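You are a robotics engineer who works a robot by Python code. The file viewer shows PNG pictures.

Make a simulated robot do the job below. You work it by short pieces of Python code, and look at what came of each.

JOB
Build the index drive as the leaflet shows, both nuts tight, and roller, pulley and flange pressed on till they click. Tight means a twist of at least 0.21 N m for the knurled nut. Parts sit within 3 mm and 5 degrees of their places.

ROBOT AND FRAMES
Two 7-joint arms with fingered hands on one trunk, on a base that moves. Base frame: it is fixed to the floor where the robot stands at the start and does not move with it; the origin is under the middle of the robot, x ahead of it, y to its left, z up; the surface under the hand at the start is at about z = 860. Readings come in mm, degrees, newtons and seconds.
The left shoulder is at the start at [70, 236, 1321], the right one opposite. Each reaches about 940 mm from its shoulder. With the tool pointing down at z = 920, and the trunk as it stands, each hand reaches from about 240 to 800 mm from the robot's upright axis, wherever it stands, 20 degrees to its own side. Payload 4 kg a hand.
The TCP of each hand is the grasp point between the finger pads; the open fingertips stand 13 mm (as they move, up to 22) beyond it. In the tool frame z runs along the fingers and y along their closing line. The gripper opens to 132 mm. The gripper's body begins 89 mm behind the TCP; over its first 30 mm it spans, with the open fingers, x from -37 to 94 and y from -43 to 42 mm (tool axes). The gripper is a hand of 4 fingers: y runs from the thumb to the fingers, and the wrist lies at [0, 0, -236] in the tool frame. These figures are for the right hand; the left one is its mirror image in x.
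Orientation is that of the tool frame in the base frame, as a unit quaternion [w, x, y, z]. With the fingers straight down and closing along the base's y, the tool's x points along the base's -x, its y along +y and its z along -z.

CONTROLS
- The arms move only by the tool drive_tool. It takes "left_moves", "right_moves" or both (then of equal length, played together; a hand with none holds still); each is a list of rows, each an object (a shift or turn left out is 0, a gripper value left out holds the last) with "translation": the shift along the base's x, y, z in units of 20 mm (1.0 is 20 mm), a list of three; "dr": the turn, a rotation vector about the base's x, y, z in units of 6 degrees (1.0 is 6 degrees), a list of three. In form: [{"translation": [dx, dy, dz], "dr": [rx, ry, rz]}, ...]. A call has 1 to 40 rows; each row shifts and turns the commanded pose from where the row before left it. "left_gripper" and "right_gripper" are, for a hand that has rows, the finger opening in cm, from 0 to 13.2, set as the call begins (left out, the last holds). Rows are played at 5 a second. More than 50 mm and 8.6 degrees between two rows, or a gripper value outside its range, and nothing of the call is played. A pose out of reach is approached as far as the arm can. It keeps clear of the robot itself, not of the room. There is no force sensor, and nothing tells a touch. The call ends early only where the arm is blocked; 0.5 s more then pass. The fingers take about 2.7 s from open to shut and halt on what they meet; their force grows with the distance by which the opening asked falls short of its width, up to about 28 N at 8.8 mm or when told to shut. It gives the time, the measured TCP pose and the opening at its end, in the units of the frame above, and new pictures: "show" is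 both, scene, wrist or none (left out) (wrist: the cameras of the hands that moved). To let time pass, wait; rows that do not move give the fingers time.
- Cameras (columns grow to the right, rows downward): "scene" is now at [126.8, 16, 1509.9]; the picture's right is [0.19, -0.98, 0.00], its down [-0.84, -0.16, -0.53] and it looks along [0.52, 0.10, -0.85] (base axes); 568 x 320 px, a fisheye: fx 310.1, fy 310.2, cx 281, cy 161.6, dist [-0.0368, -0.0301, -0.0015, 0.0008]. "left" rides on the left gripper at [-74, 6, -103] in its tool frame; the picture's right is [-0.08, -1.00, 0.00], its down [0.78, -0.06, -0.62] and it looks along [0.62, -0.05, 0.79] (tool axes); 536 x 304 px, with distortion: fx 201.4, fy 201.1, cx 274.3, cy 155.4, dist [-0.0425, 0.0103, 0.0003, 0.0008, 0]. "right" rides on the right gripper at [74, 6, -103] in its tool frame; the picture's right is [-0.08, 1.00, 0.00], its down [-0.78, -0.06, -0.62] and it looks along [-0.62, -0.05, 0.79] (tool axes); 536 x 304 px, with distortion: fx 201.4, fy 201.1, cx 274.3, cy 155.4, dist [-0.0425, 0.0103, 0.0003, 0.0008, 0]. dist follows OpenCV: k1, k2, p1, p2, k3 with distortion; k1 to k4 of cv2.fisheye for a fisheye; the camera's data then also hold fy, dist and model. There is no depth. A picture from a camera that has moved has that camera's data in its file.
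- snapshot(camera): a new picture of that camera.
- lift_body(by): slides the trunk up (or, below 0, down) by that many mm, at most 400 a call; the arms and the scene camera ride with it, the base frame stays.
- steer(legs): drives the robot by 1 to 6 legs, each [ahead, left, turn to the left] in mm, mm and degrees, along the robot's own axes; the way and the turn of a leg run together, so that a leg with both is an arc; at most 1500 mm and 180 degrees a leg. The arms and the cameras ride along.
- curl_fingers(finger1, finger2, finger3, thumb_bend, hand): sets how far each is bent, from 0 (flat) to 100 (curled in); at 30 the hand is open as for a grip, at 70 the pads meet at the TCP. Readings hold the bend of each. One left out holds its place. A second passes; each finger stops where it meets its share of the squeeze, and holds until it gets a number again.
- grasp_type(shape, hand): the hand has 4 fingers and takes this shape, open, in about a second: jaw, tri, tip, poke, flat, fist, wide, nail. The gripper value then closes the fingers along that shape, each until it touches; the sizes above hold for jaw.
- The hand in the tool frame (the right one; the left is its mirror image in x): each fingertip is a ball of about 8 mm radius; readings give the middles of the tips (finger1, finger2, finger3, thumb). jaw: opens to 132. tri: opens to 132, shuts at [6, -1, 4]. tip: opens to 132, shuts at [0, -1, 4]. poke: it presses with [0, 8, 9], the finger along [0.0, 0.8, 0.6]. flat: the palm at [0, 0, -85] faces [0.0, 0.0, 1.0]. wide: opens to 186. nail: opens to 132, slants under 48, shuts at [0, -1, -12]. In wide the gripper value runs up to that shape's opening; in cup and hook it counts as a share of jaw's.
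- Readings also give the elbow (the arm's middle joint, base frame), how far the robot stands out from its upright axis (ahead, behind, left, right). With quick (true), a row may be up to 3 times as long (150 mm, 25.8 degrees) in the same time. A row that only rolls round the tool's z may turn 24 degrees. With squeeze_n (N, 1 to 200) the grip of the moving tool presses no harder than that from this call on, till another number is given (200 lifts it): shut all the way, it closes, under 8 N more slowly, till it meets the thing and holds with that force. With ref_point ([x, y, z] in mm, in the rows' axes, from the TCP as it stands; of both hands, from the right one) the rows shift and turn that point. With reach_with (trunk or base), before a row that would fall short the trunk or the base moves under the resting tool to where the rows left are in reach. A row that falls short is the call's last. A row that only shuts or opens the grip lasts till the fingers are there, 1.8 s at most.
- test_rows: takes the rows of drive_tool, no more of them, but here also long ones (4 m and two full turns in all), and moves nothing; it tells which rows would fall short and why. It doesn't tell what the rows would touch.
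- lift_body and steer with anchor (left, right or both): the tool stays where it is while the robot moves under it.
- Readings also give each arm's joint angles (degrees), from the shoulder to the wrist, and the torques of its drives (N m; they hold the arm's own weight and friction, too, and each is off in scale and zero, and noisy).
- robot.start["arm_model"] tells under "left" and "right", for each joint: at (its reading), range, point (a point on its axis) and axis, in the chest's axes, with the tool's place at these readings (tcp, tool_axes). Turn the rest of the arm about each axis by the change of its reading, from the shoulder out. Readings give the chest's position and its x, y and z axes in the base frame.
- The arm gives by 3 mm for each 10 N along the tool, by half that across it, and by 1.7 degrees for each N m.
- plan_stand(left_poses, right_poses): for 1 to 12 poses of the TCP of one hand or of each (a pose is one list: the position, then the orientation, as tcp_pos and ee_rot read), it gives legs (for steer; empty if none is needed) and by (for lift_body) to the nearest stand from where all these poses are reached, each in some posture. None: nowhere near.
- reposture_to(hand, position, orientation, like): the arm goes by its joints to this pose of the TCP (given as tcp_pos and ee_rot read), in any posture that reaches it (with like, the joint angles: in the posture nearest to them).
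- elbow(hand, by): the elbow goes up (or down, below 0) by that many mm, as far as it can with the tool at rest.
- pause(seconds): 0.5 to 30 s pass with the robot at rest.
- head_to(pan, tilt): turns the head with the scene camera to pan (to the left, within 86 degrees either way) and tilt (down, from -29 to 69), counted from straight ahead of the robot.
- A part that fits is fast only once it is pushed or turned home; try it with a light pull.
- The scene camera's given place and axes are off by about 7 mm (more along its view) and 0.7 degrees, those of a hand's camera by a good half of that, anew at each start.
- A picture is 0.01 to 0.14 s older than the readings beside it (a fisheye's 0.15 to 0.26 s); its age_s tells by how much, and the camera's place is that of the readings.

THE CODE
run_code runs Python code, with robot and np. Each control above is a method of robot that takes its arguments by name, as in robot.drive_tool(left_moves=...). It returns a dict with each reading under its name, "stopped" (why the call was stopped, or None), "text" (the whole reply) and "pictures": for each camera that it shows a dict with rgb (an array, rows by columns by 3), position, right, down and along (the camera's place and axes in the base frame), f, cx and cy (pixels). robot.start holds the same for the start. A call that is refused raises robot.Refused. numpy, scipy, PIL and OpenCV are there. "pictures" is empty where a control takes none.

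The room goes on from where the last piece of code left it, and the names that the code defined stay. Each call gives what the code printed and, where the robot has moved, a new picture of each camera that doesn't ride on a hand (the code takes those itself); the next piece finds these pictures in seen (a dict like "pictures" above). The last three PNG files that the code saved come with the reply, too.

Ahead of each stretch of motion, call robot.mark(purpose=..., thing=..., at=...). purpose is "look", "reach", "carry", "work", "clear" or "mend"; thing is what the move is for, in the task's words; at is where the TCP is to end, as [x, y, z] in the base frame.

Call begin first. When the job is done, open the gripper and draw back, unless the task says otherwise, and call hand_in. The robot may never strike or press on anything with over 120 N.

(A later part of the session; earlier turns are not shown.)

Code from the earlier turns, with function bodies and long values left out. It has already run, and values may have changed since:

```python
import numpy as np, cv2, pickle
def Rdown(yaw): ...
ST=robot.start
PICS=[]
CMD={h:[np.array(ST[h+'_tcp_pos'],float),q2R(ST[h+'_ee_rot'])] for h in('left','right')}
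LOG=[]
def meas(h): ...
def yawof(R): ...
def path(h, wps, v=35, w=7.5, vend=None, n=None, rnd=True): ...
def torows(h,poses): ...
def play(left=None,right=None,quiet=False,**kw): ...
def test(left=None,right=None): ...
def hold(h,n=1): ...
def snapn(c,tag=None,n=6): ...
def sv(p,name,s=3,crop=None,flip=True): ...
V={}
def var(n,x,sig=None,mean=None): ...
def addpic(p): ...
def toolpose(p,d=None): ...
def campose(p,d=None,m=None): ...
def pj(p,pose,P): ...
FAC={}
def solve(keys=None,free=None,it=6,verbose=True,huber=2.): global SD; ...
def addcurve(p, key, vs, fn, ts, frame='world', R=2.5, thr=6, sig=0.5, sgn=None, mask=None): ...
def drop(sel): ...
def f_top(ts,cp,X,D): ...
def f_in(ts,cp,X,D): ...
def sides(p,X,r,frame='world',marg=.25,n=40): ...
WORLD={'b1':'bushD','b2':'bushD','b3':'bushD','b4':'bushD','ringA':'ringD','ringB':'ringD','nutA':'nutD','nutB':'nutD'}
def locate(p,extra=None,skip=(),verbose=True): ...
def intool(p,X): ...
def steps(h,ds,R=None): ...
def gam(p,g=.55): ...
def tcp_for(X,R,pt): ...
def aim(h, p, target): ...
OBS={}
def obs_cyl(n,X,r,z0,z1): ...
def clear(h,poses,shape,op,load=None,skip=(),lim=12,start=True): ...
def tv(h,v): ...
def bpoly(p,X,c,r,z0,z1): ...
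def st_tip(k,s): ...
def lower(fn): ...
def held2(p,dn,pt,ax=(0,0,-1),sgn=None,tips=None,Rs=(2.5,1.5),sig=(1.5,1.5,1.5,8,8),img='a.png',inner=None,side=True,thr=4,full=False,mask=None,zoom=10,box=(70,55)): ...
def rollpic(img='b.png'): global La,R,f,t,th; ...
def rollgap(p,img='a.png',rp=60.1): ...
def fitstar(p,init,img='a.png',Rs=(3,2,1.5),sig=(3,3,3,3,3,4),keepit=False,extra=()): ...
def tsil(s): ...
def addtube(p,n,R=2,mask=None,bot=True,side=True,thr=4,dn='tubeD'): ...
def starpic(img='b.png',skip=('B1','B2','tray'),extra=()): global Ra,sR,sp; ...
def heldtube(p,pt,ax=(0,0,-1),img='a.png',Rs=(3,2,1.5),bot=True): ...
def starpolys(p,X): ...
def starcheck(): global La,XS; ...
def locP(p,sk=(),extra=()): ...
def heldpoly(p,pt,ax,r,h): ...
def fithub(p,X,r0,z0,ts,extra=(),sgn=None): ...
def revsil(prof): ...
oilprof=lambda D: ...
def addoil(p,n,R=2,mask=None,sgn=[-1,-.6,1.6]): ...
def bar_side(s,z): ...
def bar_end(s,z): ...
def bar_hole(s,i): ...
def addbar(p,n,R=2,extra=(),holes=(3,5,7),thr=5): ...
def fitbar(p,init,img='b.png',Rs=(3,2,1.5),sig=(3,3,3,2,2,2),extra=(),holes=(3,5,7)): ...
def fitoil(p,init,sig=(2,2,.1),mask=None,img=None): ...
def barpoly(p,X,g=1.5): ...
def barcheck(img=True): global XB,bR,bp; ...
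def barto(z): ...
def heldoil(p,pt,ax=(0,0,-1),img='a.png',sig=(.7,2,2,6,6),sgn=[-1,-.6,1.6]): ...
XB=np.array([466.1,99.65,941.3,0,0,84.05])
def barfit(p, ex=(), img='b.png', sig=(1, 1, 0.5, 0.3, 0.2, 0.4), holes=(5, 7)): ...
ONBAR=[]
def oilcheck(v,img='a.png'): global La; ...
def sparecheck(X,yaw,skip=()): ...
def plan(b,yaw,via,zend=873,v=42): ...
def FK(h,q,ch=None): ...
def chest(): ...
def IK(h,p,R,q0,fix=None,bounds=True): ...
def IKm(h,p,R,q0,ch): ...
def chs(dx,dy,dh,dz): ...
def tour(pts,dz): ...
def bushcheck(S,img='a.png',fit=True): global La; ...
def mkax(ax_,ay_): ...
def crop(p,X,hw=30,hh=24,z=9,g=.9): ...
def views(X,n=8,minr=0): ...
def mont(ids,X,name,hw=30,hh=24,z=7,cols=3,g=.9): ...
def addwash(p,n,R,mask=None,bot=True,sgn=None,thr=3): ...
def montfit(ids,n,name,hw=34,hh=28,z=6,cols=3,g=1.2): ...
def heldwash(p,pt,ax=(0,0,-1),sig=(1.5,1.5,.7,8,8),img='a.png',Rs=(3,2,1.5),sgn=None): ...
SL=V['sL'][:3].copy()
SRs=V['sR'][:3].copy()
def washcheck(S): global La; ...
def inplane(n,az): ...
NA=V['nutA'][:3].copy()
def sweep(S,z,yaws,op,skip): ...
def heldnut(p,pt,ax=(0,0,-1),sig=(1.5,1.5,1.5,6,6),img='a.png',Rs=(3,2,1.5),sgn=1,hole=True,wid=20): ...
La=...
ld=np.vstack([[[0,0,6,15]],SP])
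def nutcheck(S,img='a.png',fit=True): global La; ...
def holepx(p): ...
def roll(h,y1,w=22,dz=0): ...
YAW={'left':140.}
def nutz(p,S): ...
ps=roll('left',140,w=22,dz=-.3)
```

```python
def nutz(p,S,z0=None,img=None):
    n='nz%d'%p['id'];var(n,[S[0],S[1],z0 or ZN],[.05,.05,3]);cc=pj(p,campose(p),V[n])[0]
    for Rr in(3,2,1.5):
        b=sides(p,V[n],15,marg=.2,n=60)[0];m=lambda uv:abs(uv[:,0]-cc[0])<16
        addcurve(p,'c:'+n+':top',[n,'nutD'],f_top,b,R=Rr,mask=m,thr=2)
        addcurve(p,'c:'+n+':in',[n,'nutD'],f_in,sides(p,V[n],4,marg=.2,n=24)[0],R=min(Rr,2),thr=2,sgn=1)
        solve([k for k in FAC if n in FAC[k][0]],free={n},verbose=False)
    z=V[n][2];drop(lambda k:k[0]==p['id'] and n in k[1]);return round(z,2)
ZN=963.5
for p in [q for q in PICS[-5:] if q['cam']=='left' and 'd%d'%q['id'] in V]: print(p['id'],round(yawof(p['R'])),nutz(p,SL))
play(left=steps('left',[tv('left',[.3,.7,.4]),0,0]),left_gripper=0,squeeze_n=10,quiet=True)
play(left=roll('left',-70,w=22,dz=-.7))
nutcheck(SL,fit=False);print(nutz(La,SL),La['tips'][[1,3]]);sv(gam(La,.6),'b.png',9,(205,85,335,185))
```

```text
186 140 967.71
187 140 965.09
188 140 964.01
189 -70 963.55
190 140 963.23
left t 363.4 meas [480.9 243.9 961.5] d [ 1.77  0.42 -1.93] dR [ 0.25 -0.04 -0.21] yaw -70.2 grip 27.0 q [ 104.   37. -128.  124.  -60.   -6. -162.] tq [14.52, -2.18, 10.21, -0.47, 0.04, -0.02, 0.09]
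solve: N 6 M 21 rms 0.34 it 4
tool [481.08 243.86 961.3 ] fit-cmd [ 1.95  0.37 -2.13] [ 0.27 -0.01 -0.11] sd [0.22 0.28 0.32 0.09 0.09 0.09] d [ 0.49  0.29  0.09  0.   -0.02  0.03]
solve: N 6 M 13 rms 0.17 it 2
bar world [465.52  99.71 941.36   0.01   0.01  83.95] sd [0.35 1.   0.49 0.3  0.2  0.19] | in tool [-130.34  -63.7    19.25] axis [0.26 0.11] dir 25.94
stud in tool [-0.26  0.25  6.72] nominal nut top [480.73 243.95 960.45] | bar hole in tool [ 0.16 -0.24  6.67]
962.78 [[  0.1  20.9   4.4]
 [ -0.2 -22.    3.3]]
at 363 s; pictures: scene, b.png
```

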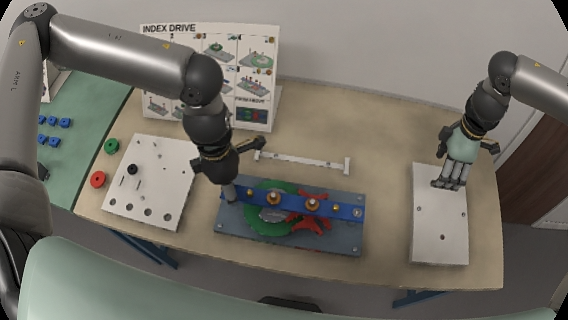

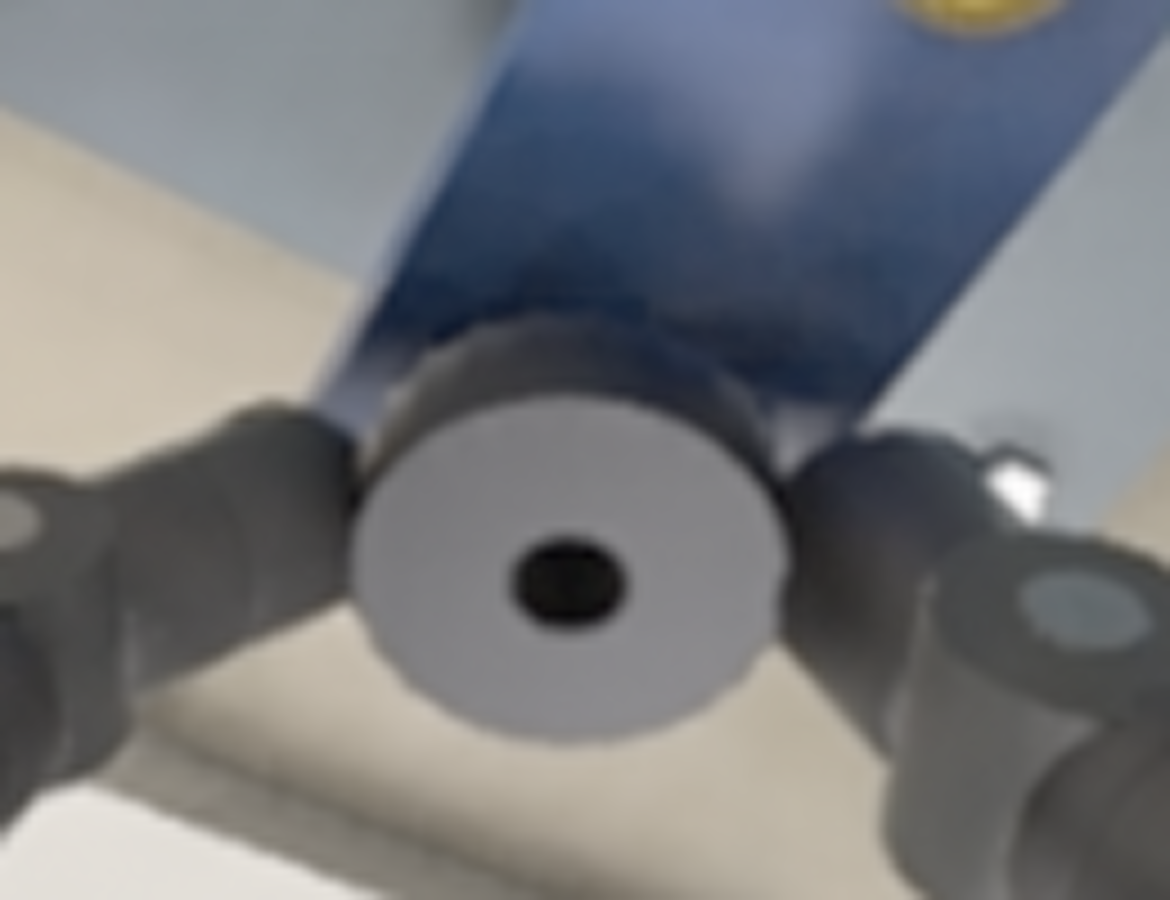

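```python
import io,contextlib
def quiet(f,*a,**k):
    with contextlib.redirect_stdout(io.StringIO()): return f(*a,**k)
def stroke(S,y0,y1,sq=10,w=22,feed=-.73):
    global ZN
    play(left=hold('left',1)+roll('left',y0,w=22),left_gripper=3.8,quiet=True)
    quiet(nutcheck,S,fit=False);z=nutz(La,S);ZN=z;s=intool(La,[S[0],S[1],z]);t0=ST['left_joint torques'][6]
    e=s-np.array([.1,-.3,-.3]);e=np.where(abs(e)>.6,e*.6,0)
    play(left=steps('left',[tv('left',e),0]) if e.any() else hold('left',2),left_gripper=0,squeeze_n=sq,quiet=True)
    r=play(left=roll('left',y1,w=w,dz=feed),quiet=True)
    quiet(nutcheck,S,fit=False);z2=nutz(La,S,z+feed)
    print('t %.0f before: z %.2f in tool'%(ST['time'],z),s,'tq7 %.2f | after: z %.2f grip %.1f yaw %.1f tq'%(t0,z2,ST['left_grip_width'],yawof(meas('left')[1])),ST['left_joint torques'],La['tips'][[1,3]].tolist())
    return z,z2,ST['left_joint torques'][6],r['stopped']
ZN=962.5
for k in range(5):
    z,z2,tq,st=stroke(SL,141,-73)
    if st or abs(tq-.11)>.1 or z2<958.6: break
sv(gam(La,.6),'b.png',9,(205,85,335,185))
```

```text
t 372 before: z 962.57 in tool [ 0.25  0.35 -0.43] tq7 0.11 | after: z 962.12 grip 26.4 yaw -72.8 tq [14.74, -1.09, 9.74, -0.07, -0.15, -0.09, 0.1] [[-0.3, 20.0, 5.2], [0.2, -22.3, 2.6]]
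t 379 before: z 961.62 in tool [-0.04 -1.04 -0.1 ] tq7 0.10 | after: z 961.45 grip 26.1 yaw -73.1 tq [14.56, -1.48, 10.46, 0.28, 0.44, -0.23, 0.16] [[0.2, 20.3, 4.5], [0.2, -23.6, 3.2]]
t 387 before: z 960.95 in tool [-0.4  -0.49 -0.62] tq7 0.14 | after: z 960.64 grip 27.4 yaw -73.0 tq [15.84, -2.44, 11.05, -0.35, 0.32, -0.26, 0.11] [[0.3, 21.0, 5.6], [-0.2, -23.6, 3.3]]
t 395 before: z 960.27 in tool [-0.13  0.07 -0.96] tq7 0.10 | after: z 959.88 grip 26.6 yaw -73.2 tq [14.41, -2.51, 10.02, 0.04, 0.24, 0.08, 0.12] [[-0.1, 21.6, 5.0], [0.8, -23.0, 3.3]]
t 403 before: z 959.46 in tool [-0.16  0.09 -1.45] tq7 0.12 | after: z 959.33 grip 27.6 yaw -72.9 tq [15.12, -3.0, 10.68, -0.56, 0.13, -0.1, 0.04] [[0.0, 21.8, 5.5], [0.2, -21.4, 2.6]]
at 403 s; pictures: scene, b.png
```

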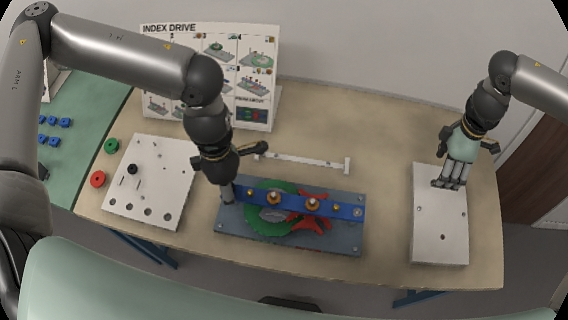

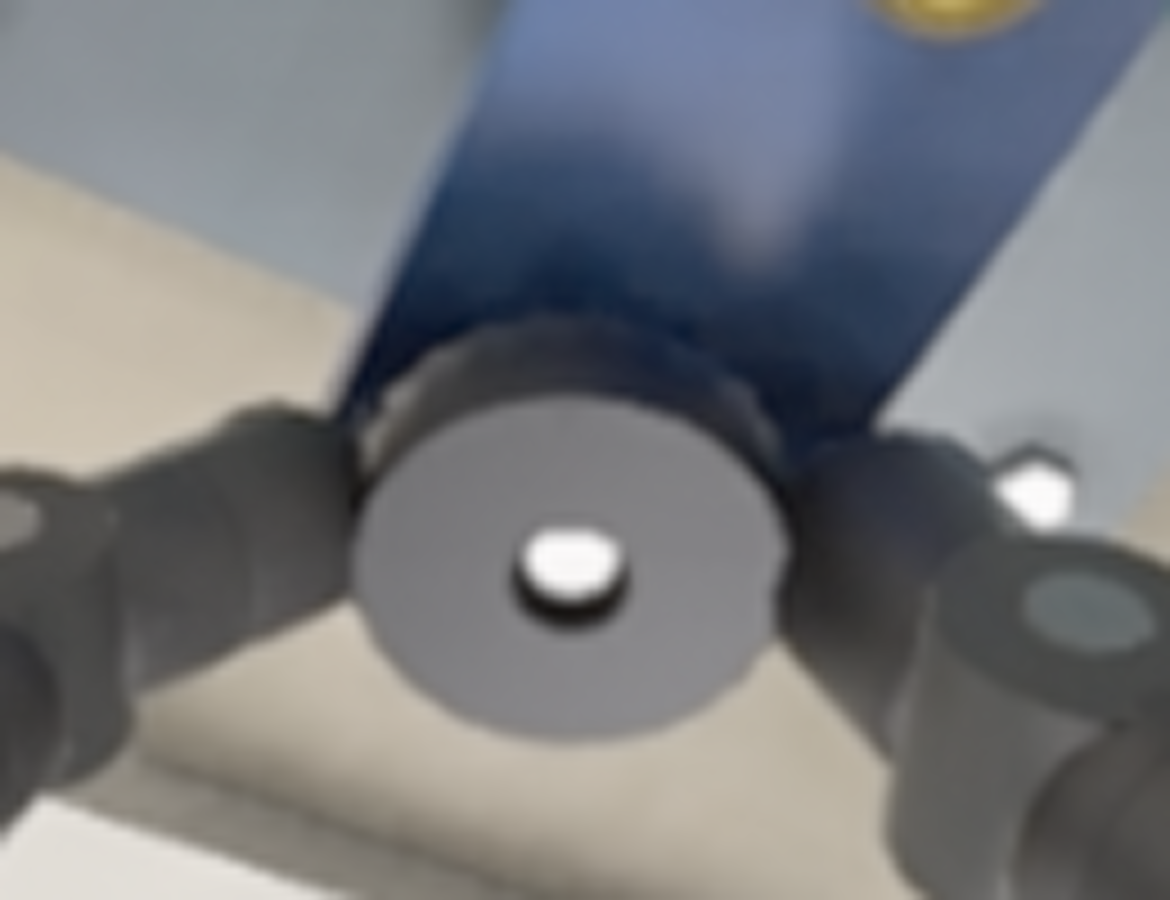

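```python
def tq7(n=1): return ST['left_joint torques'][6]
def regrip(S,y0,sq,ztool=.4):
    global ZN
    play(left=hold('left',1)+roll('left',y0,w=22),left_gripper=3.8,quiet=True)
    quiet(nutcheck,S,fit=False);z=nutz(La,S);ZN=z;s=intool(La,[S[0],S[1],z]);print('open: z %.2f in tool'%z,s,'tq7',tq7())
    e=s-np.array([.1,-.3,ztool]);e=np.where(abs(e)>.6,e*.6,0)
    play(left=steps('left',[tv('left',e),0,0]) if e.any() else hold('left',3),left_gripper=0,squeeze_n=sq,quiet=True)
def turn(y1,w=18,dz=0):
    r=play(left=roll('left',y1,w=w,dz=dz),quiet=True)
    print('yaw cmd %.0f meas %.1f grip %.1f tq'%(y1,yawof(meas('left')[1]),ST['left_grip_width']),ST['left_joint torques'],np.array(ST['left_fingertips'])[[1,3]].tolist(),r['stopped']);return tq7()
ZN=958.8;regrip(SL,141,10)
for y in(70,0,-73):
    if turn(y,dz=-.1)<-.03: break
quiet(nutcheck,SL,fit=False);print(nutz(La,SL));sv(gam(La,.6),'b.png',9,(205,85,335,185))
```

```text
open: z 958.58 in tool [ 0.33 -0.1   0.49] tq7 0.08
yaw cmd 70 meas 70.2 grip 26.2 tq [14.65, -1.51, 10.1, 0.72, -0.32, -0.05, 0.03] [[-0.2, 20.9, 5.9], [-0.6, -22.2, 3.1]] None
yaw cmd 0 meas -0.1 grip 27.1 tq [14.83, -1.61, 10.48, 0.76, 0.09, -0.11, 0.02] [[-0.2, 20.9, 5.9], [-0.6, -22.2, 3.1]] None
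yaw cmd -73 meas -72.8 grip 26.6 tq [15.45, -3.2, 11.13, -0.65, 0.65, -0.36, 0.03] [[-0.2, 20.9, 5.9], [-0.6, -22.2, 3.1]] None
959.1
at 413 s; pictures: scene, b.png
```

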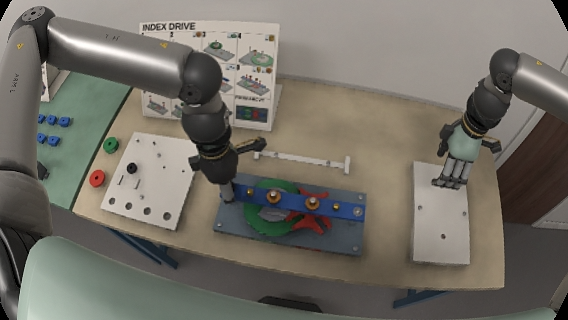

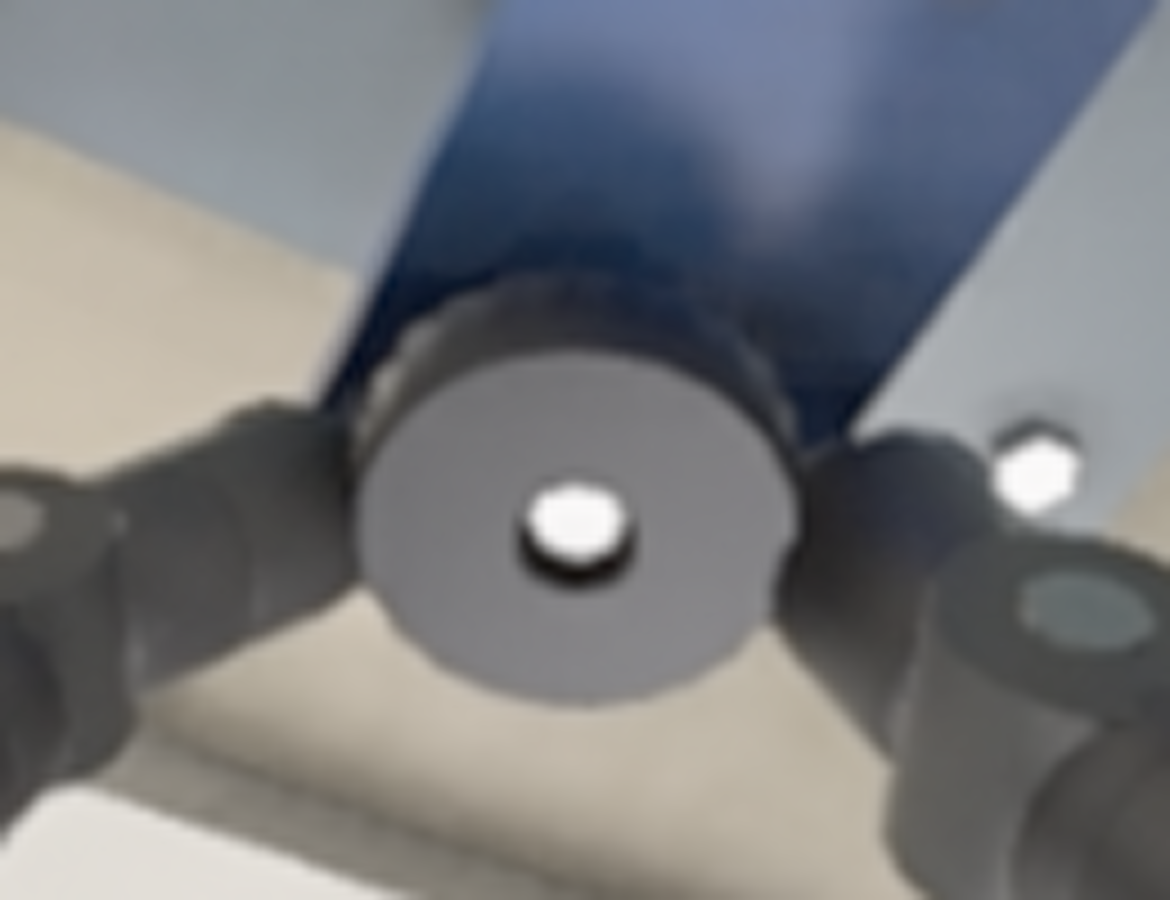

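```python
ZN=958.4;regrip(SL,130,200,ztool=-.3)
play(left=hold('left',5),quiet=True);print('gripped',ST['left_grip_width'],ST['left_joint torques'],np.array(ST['left_fingertips']).tolist())
for y in(122,112):
    turn(y,w=6)
quiet(nutcheck,SL,fit=False);print(nutz(La,SL));sv(gam(La,.6),'b.png',9,(205,85,335,185))
```

```text
open: z 958.81 in tool [-0.22 -0.44  0.17] tq7 0.12
gripped 26.0 [15.0, -0.69, 10.79, 0.9, -0.14, -0.09, 0.13] [[-23.1, 80.6, 4.1], [0.3, 20.5, 4.8], [22.9, 76.7, 3.9], [0.2, -21.9, 3.3]]
yaw cmd 122 meas 122.5 grip 26.0 tq [14.99, -0.68, 10.96, 0.81, -0.43, -0.25, -0.02] [[0.3, 20.5, 4.8], [0.2, -21.9, 3.3]] None
yaw cmd 112 meas 112.6 grip 26.0 tq [15.18, 0.31, 10.78, 1.1, -0.45, -0.41, -0.07] [[0.3, 20.5, 4.8], [0.2, -21.9, 3.3]] None
958.62
at 421 s; pictures: scene, b.png
```

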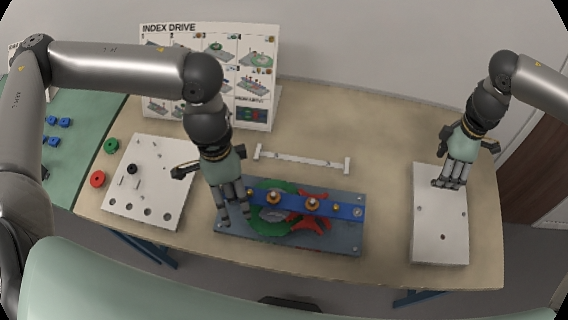

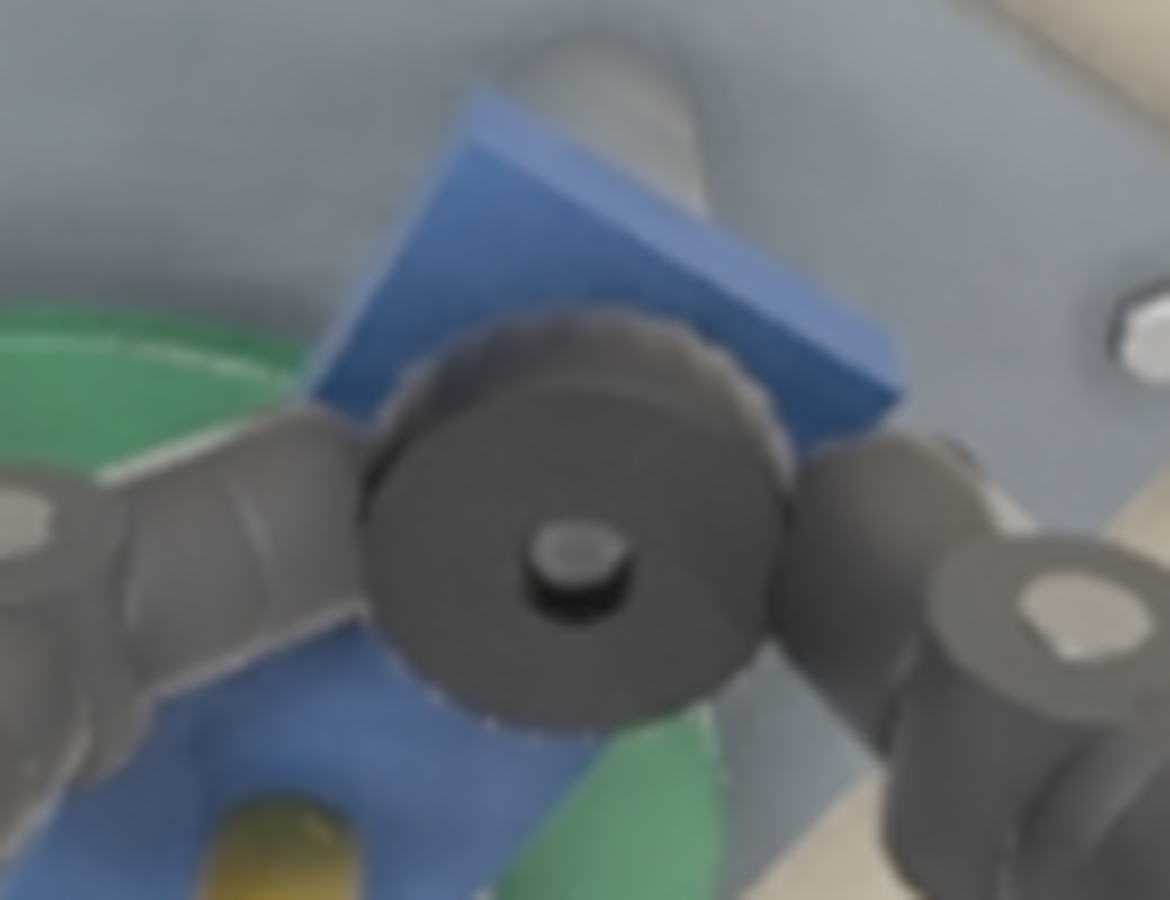

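```python
r=robot.snapshot(camera='left');print([k for k in r])
print([robot.snapshot(camera='left').get('left_joint torques') for i in range(5)])
base=[l[3]['left_joint torques'][6] for l in LOG if l[0]=='left'][:-14];print('baseline',np.median(base),np.std(base),len(base))
```

```text
['stopped', 'text', 'taken', 'pictures']
[None, None, None, None, None]
baseline 0.13 0.02407006605589581 161
at 421 s; pictures: none, as the robot has not moved
```

```python
for y in(100,88,76):
    if turn(y,w=7)<-.3: break
quiet(nutcheck,SL,fit=False);print(nutz(La,SL));sv(gam(La,.6),'b.png',9,(205,85,335,185))
```

```text
yaw cmd 100 meas 100.7 grip 26.1 tq [15.69, 0.48, 10.87, 0.64, -0.54, -0.23, -0.17] [[0.3, 20.5, 4.8], [0.2, -21.9, 3.3]] None
yaw cmd 88 meas 88.4 grip 25.5 tq [15.17, -3.01, 11.73, 1.28, 0.56, 0.06, 0.03] [[0.3, 20.5, 4.8], [0.2, -21.9, 3.3]] None
yaw cmd 76 meas 76.5 grip 25.5 tq [14.79, -1.81, 11.79, 2.38, 0.68, 0.28, -0.03] [[0.3, 20.5, 4.8], [0.2, -21.9, 3.3]] None
957.88
at 424 s; pictures: scene, b.png
```

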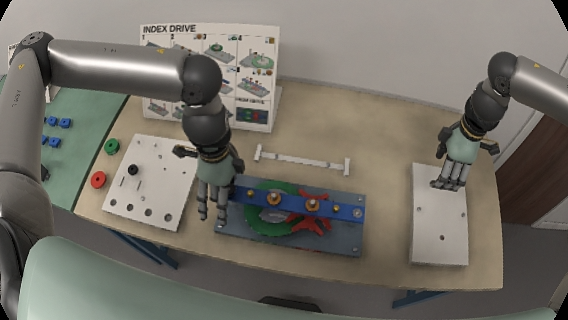

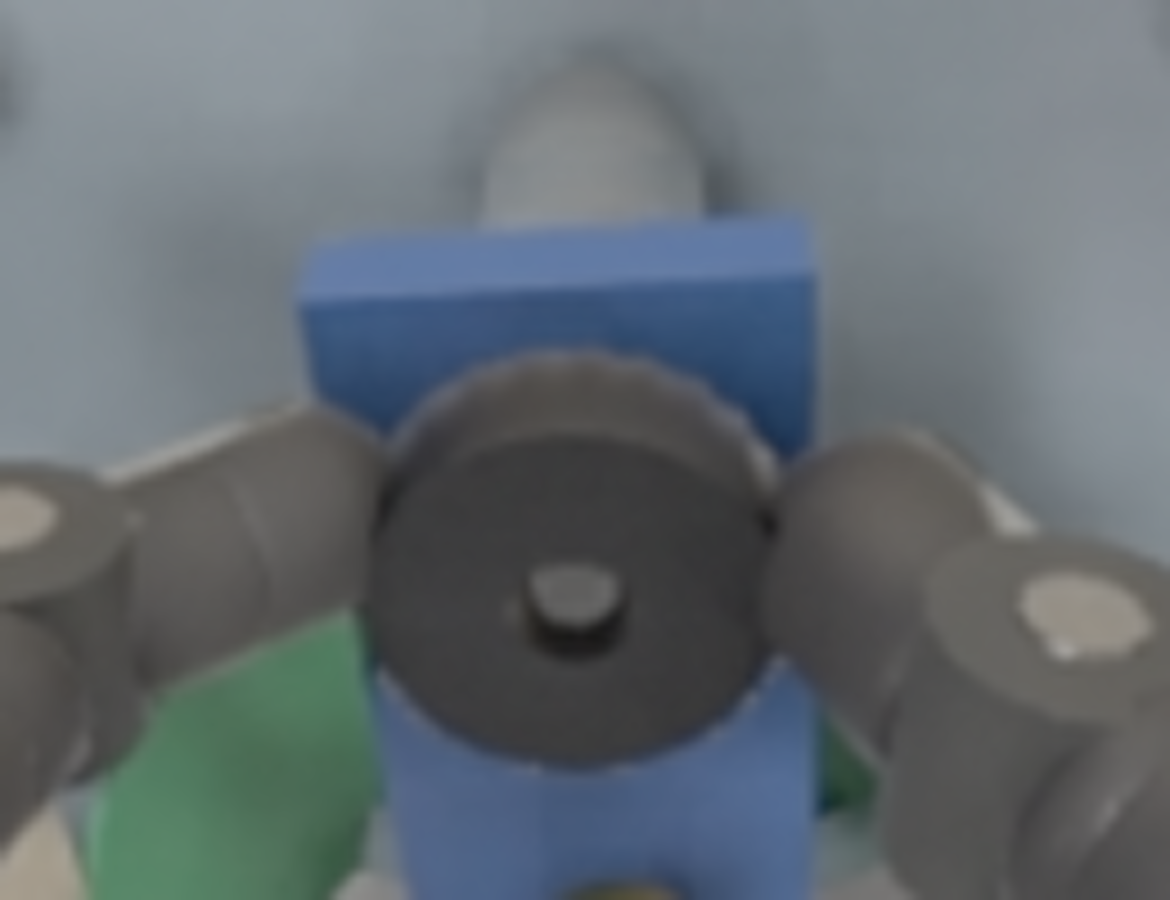

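```python
play(left=hold('left',1),left_gripper=3.6,quiet=True)
quiet(nutcheck,SL,fit=False);z=nutz(La,SL,958.4);s=intool(La,[SL[0],SL[1],z]);print('open: z %.2f in tool'%z,s,'tq',ST['left_joint torques'],yawof(toolpose(La)[1])-YAW['left'])
e=s-np.array([0,-.4,-.4]);e=np.where(abs(e)>.4,e*.7,0)
play(left=steps('left',[tv('left',e)]+[0]*6),left_gripper=0,squeeze_n=200,quiet=True);print('gripped',ST['left_grip_width'],ST['left_joint torques'])
for y in(71,66,61):
    tq=turn(y,w=6);quiet(nutcheck,SL,fit=False);print('   seen lag %.2f'%(yawof(toolpose(La)[1])-y),intool(La,[SL[0],SL[1],z]))
    if tq<-.18: break
sv(gam(La,.6),'b.png',9,(205,85,335,185))
```

```text
open: z 957.93 in tool [ 0.85 -0.41  0.46] tq [13.74, -1.2, 9.77, 0.39, -0.08, -0.11, 0.13] 0.24881501111003956
gripped 25.7 [14.42, -0.39, 10.26, 1.53, -0.18, 0.22, 0.11]
yaw cmd 71 meas 71.8 grip 25.8 tq [14.96, 0.0, 10.75, 1.03, -0.43, -0.06, -0.04] [[-0.9, 19.6, 5.3], [0.0, -22.3, 3.5]] None
   seen lag 0.58 [ 0.45 -0.55 -0.77]
yaw cmd 66 meas 66.7 grip 25.7 tq [14.89, -0.48, 9.98, 0.85, -0.32, -0.11, -0.18] [[-0.9, 19.6, 5.3], [0.0, -22.3, 3.5]] None
   seen lag 0.82 [ 0.11 -0.4  -0.73]
yaw cmd 61 meas 61.0 grip 25.7 tq [15.9, 1.97, 8.93, -0.96, -1.21, -0.87, 0.04] [[-0.9, 19.6, 5.3], [0.0, -22.3, 3.5]] None
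   seen lag -0.02 [-3.47 -0.29 -0.9 ]
at 431 s; pictures: scene, b.png
```

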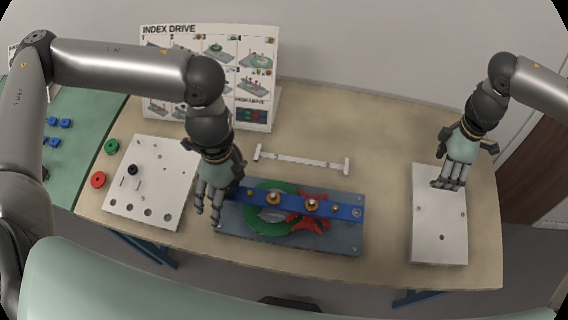

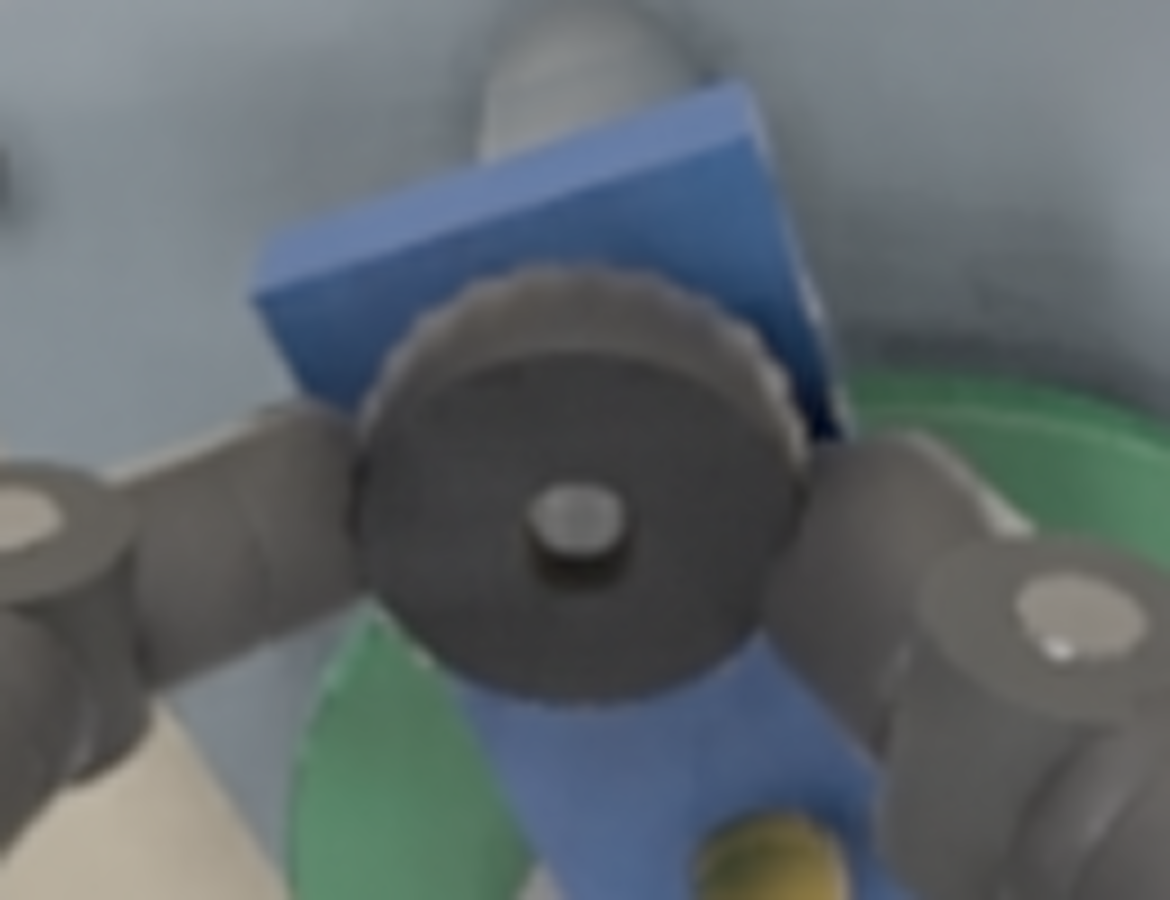

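```python
obs_cyl('nutL',SL,15,941,958.3);ONBAR.append(lambda p:bpoly(p,XB,[145,0],16.5,0,18))
p0=CMD['left'][0].copy()
robot.mark(purpose='clear',thing='left knurled nut',at=[479.,244.,990.])
play(left=hold('left',1)+steps('left',[4,10,14]),left_gripper=4.2)
R=Rdown(177);tgt=tcp_for([*NA[:2],908.],R,(0,-.7,0));c0=tgt-[2.,0,-1.8]
ps=path('left',[(p0+[8,70,36],Rdown(90)),([525,450,975],Rdown(150)),([c0[0],c0[1]-5,935],R),(c0,R)],v=42,w=8.2)
c=clear('left',ps,'tip',42,skip=('nutA',));print(len(ps))
fin=[(c0-[0,0,18],R),(c0+[0,0,20],R),(np.array([490,300,1010.]),Rdown(210)),(np.array([450,-44,1000.]),Rdown(238)),(np.array([450,-44,960.]),Rdown(238)),(np.array([450,-44,960.]),Rdown(130)),(np.array([450,-44,960.]),Rdown(26))]
if c>8 and test(left=ps+fin):
    robot.mark(purpose='reach',thing='second knurled nut',at=tgt.round(1).tolist())
    play(left=ps)
    La=snapn('left','nAhover');t,Rr=locate(La);print('nut in tool',intool(La,NA));print(La['tips'])
    sv(gam(La,.7),'a.png',2.5)
```

```text
left t 432.9 meas [482.5 244.2 985.7] d [ 3.48  1.26 -2.26] dR [-0.14 -0.22 -0.07] yaw 60.9 grip 42.7 q [  96.   42. -114.  125.  -71.   -8.  -33.] tq [14.2, -0.52, 10.33, -0.04, -0.2, 0.06, 0.09]
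clearance all > 12
17
every row is in reach
left t 437.4 meas [542.5 546.4 907.5] d [ 1.97 -0.33 -2.3 ] dR [0.12 0.23 0.02] yaw 177.0 grip 42.7 q [  87.   74. -114.   95.  -63.   -3.   23.] tq [11.04, 0.24, 10.62, -0.63, -0.11, 0.04, 0.12]
solve: N 6 M 75 rms 0.39 it 3
tool [542.52 546.65 907.48] fit-cmd [ 1.99 -0.09 -2.32] [ 0.12  0.15 -0.02] sd [0.13 0.08 0.14 0.06 0.06 0.07] d [ 0.44  0.21  0.05 -0.01 -0.04 -0.03]
nut in tool [ 0.05 -0.75 17.76]
[[-22.5 103.  -12. ]
 [  0.9  28.9   4.3]
 [ 23.  102.4 -11.9]
 [  0.7 -31.7   3.7]]
at 437 s; pictures: scene, a.png
```

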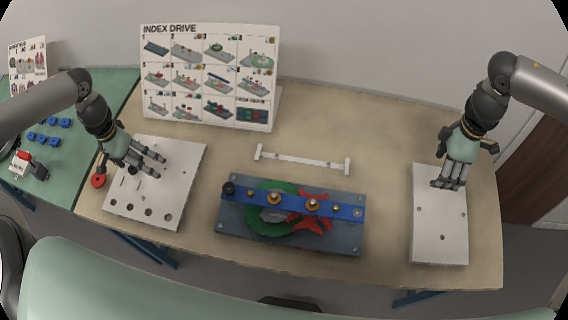

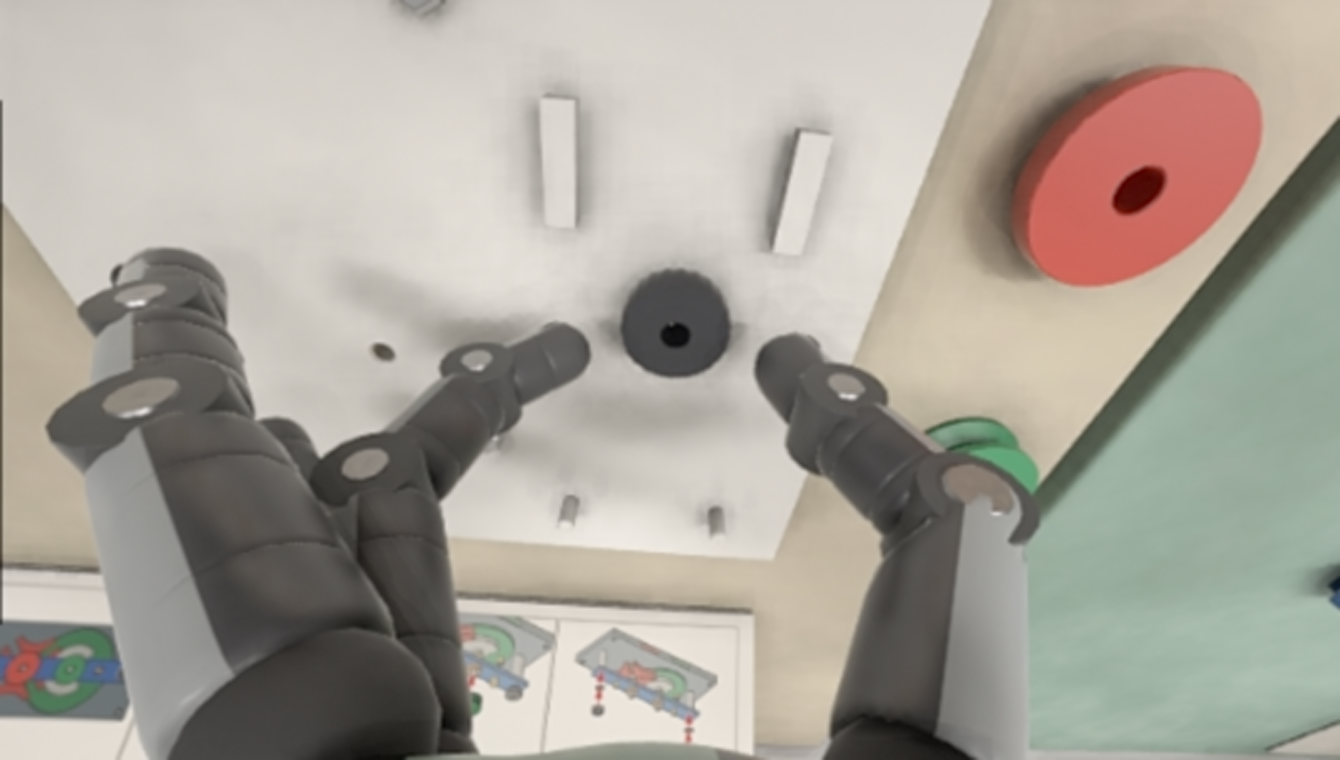

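```python
LnAh=La
tgt=tcp_for([*NA[:2],890.0],R,(0,-.7,0));c=aim('left',La,tgt)+[0,0,-.3]
play(left=path('left',[(c+[0,0,7],R),(c,R)],n=4))
La=snapn('left','nAdown');t,Rr=locate(La);s=intool(La,NA);print('nut in tool',s);LnAd=La
e=s-[0,-.5,.3];e=np.where(abs(e)>.6,e*.6,0)
if np.abs(s-[0,-.5,.3]).max()<1.6:
    play(left=steps('left',[tv('left',e)]+[0]*5),left_gripper=0,squeeze_n=10);print(np.array(ST['left_fingertips']))
    if 24<ST['left_grip_width']<32:
        WORLD.pop('nutA',None);OBS.pop('nutA',None)
        robot.mark(purpose='carry',thing='second knurled nut',at=[451.4,-44.5,970.])
        play(left=steps('left',[1,2,4,6,8,8]))
        La=snapn('left','nAlift');addpic(La);print(La['tips']);pt,ax=heldnut(La,(.1,-.5,.5))
```

```text
left t 438.5 meas [543.5 546.5 890.6] d [ 2.96 -0.32 -1.42] dR [0.12 0.11 0.02] yaw 177.0 grip 42.7 q [  85.   73. -115.   93.  -60.   -3.   23.] tq [9.56, 2.53, 9.57, 0.03, -0.2, 0.09, 0.15]
solve: N 6 M 71 rms 0.43 it 4
tool [543.38 547.42 890.17] fit-cmd [ 2.84  0.6  -1.85] [ 0.12  0.09 -0.07] sd [0.13 0.07 0.14 0.05 0.06 0.07] d [-0.17  0.44 -0.59 -0.04  0.02 -0.02]
nut in tool [-0.81  0.03  0.44]
left t 440.2 meas [543.5 547.9 889.7] d [ 3.45  1.05 -2.32] dR [0.24 0.22 0.02] yaw 177.0 grip 27.5 q [  85.   73. -115.   93.  -60.   -4.   23.] tq [10.36, 1.28, 9.57, 0.39, -0.08, 0.25, 0.12]
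[[-22.9  94.7  -4.8]
 [  0.   20.6   5.1]
 [ 23.2  91.5  -2.8]
 [ -0.2 -23.1   3.5]]
left t 441.9 meas [541.3 545.8 919.5] d [ 1.25 -1.05 -1.52] dR [0.   0.11 0.02] yaw 177.0 grip 26.8 q [  92.   75. -117.   97.  -64.   -3.   24.] tq [10.84, -0.85, 11.12, -0.45, -0.21, 0.07, 0.15]
[[-22.7  77.4   3.6]
 [  0.   20.6   5.1]
 [ 22.9  78.3   4.4]
 [  0.1 -22.1   2.9]]
solve: N 5 M 57 rms 0.38 it 4
nut top in tool [0.14 0.01 0.43] axis tool deg [-0.24  0.8 ] | world [541.68 545.55 918.92  -0.2   -0.84] sd [0.32 0.16 0.51 1.15 1.3 ]
at 442 s; pictures: scene, a.png
```

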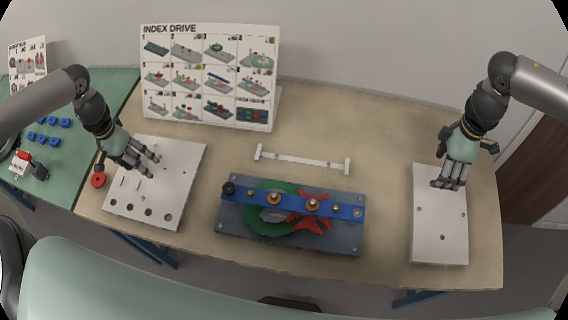

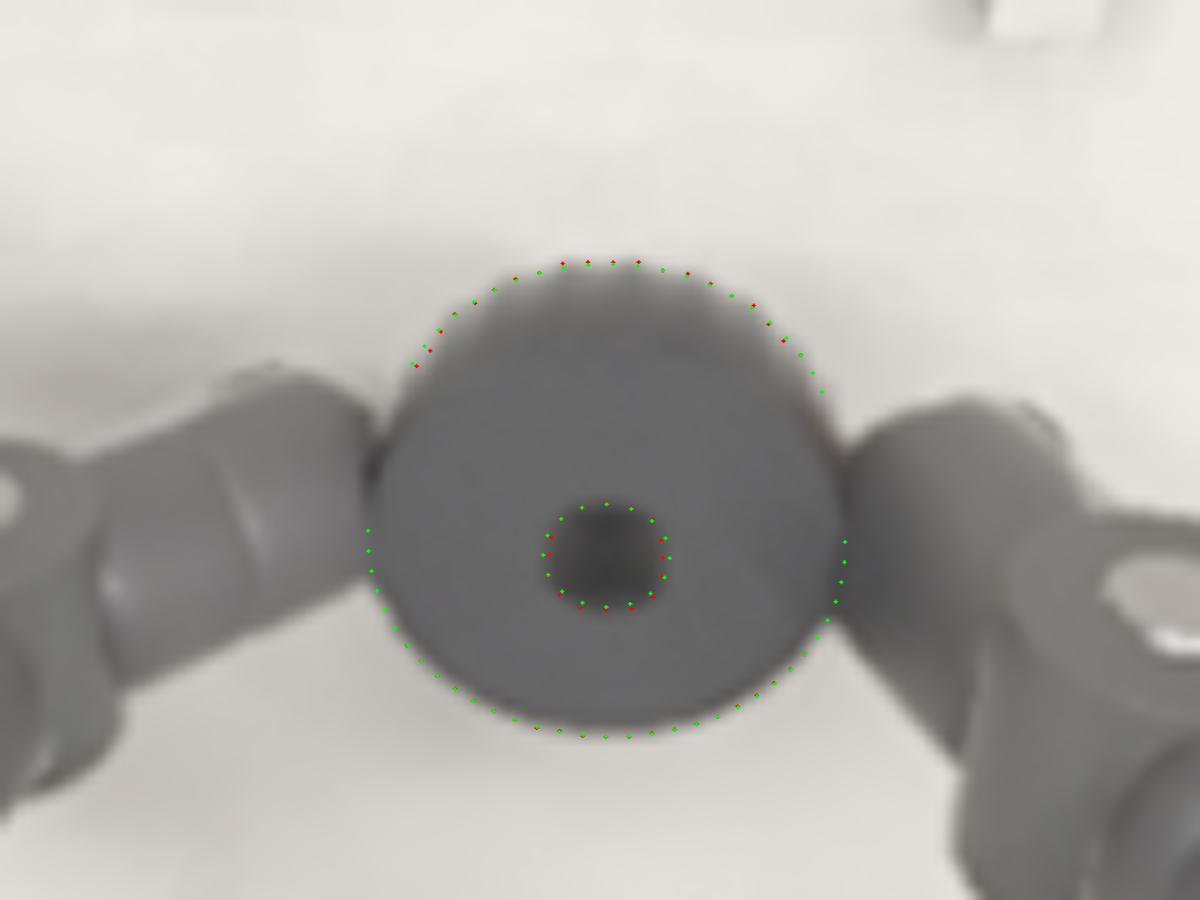

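```python
PT=np.array([.1,-.05,.45]);AX=np.array([0,0,-1.]);R=Rdown(238);YAW['left']=238.
tgt=tcp_for(SRs+[0,0,14.7+4],R,PT);c0=tgt-[2.2,-.5,-2.2]
ps=path('left',[([530,470,965],Rdown(184)),([505,310,1008],Rdown(204)),([470,40,1008],Rdown(234)),([c0[0]+1,c0[1]+12,998],R),(c0+[0,0,10],R),(c0,R)],v=40)
c=clear('left',ps,'tip',27,load=ld,skip=('tray','studR'));print(len(ps))
if c>8 and test(left=ps):
    play(left=ps);nutcheck(SRs);sv(gam(La,.7),'b.png',2.5)
```

```text
clearance all > 12
18
every row is in reach
left t 446.6 meas [452.3 -45.1 975.5] d [ 3.08 -0.99 -0.52] dR [-0.2  -0.11 -0.  ] yaw -122.0 grip 26.8 q [  94.   -6. -109.   95.  -70.    2.  165.] tq [16.01, 1.36, 11.35, -1.35, -0.04, -0.12, 0.08]
solve: N 6 M 57 rms 0.29 it 3
tool [451.84 -44.57 974.95] fit-cmd [ 2.61 -0.46 -1.08] [-0.11 -0.08 -0.01] sd [0.23 0.13 0.35 0.07 0.08 0.06] d [ 0.14  0.57 -0.18  0.05 -0.01  0.02]
solve: N 6 M 30 rms 0.46 it 4
bar world [465.77 100.17 941.31   0.02   0.02  84.07] sd [0.24 0.26 0.49 0.3  0.19 0.12] | in tool [130.14 -64.99  33.38] axis [-0.02  0.13] dir -26.08
stud in tool [-0.13 -0.42 20.27] nominal nut top [451.85 -44.46 974.5 ] | bar hole in tool [-0.14 -1.18 20.28]
solve: N 5 M 56 rms 0.71 it 6
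nut top in tool [ 1.39 -0.03  1.49] axis tool deg [-0.54  2.5 ] | world [452.55 -43.38 973.46   1.75  -1.67] sd [0.22 0.31 0.54 1.32 1.25]
at 447 s; pictures: scene, a.png, b.png
```

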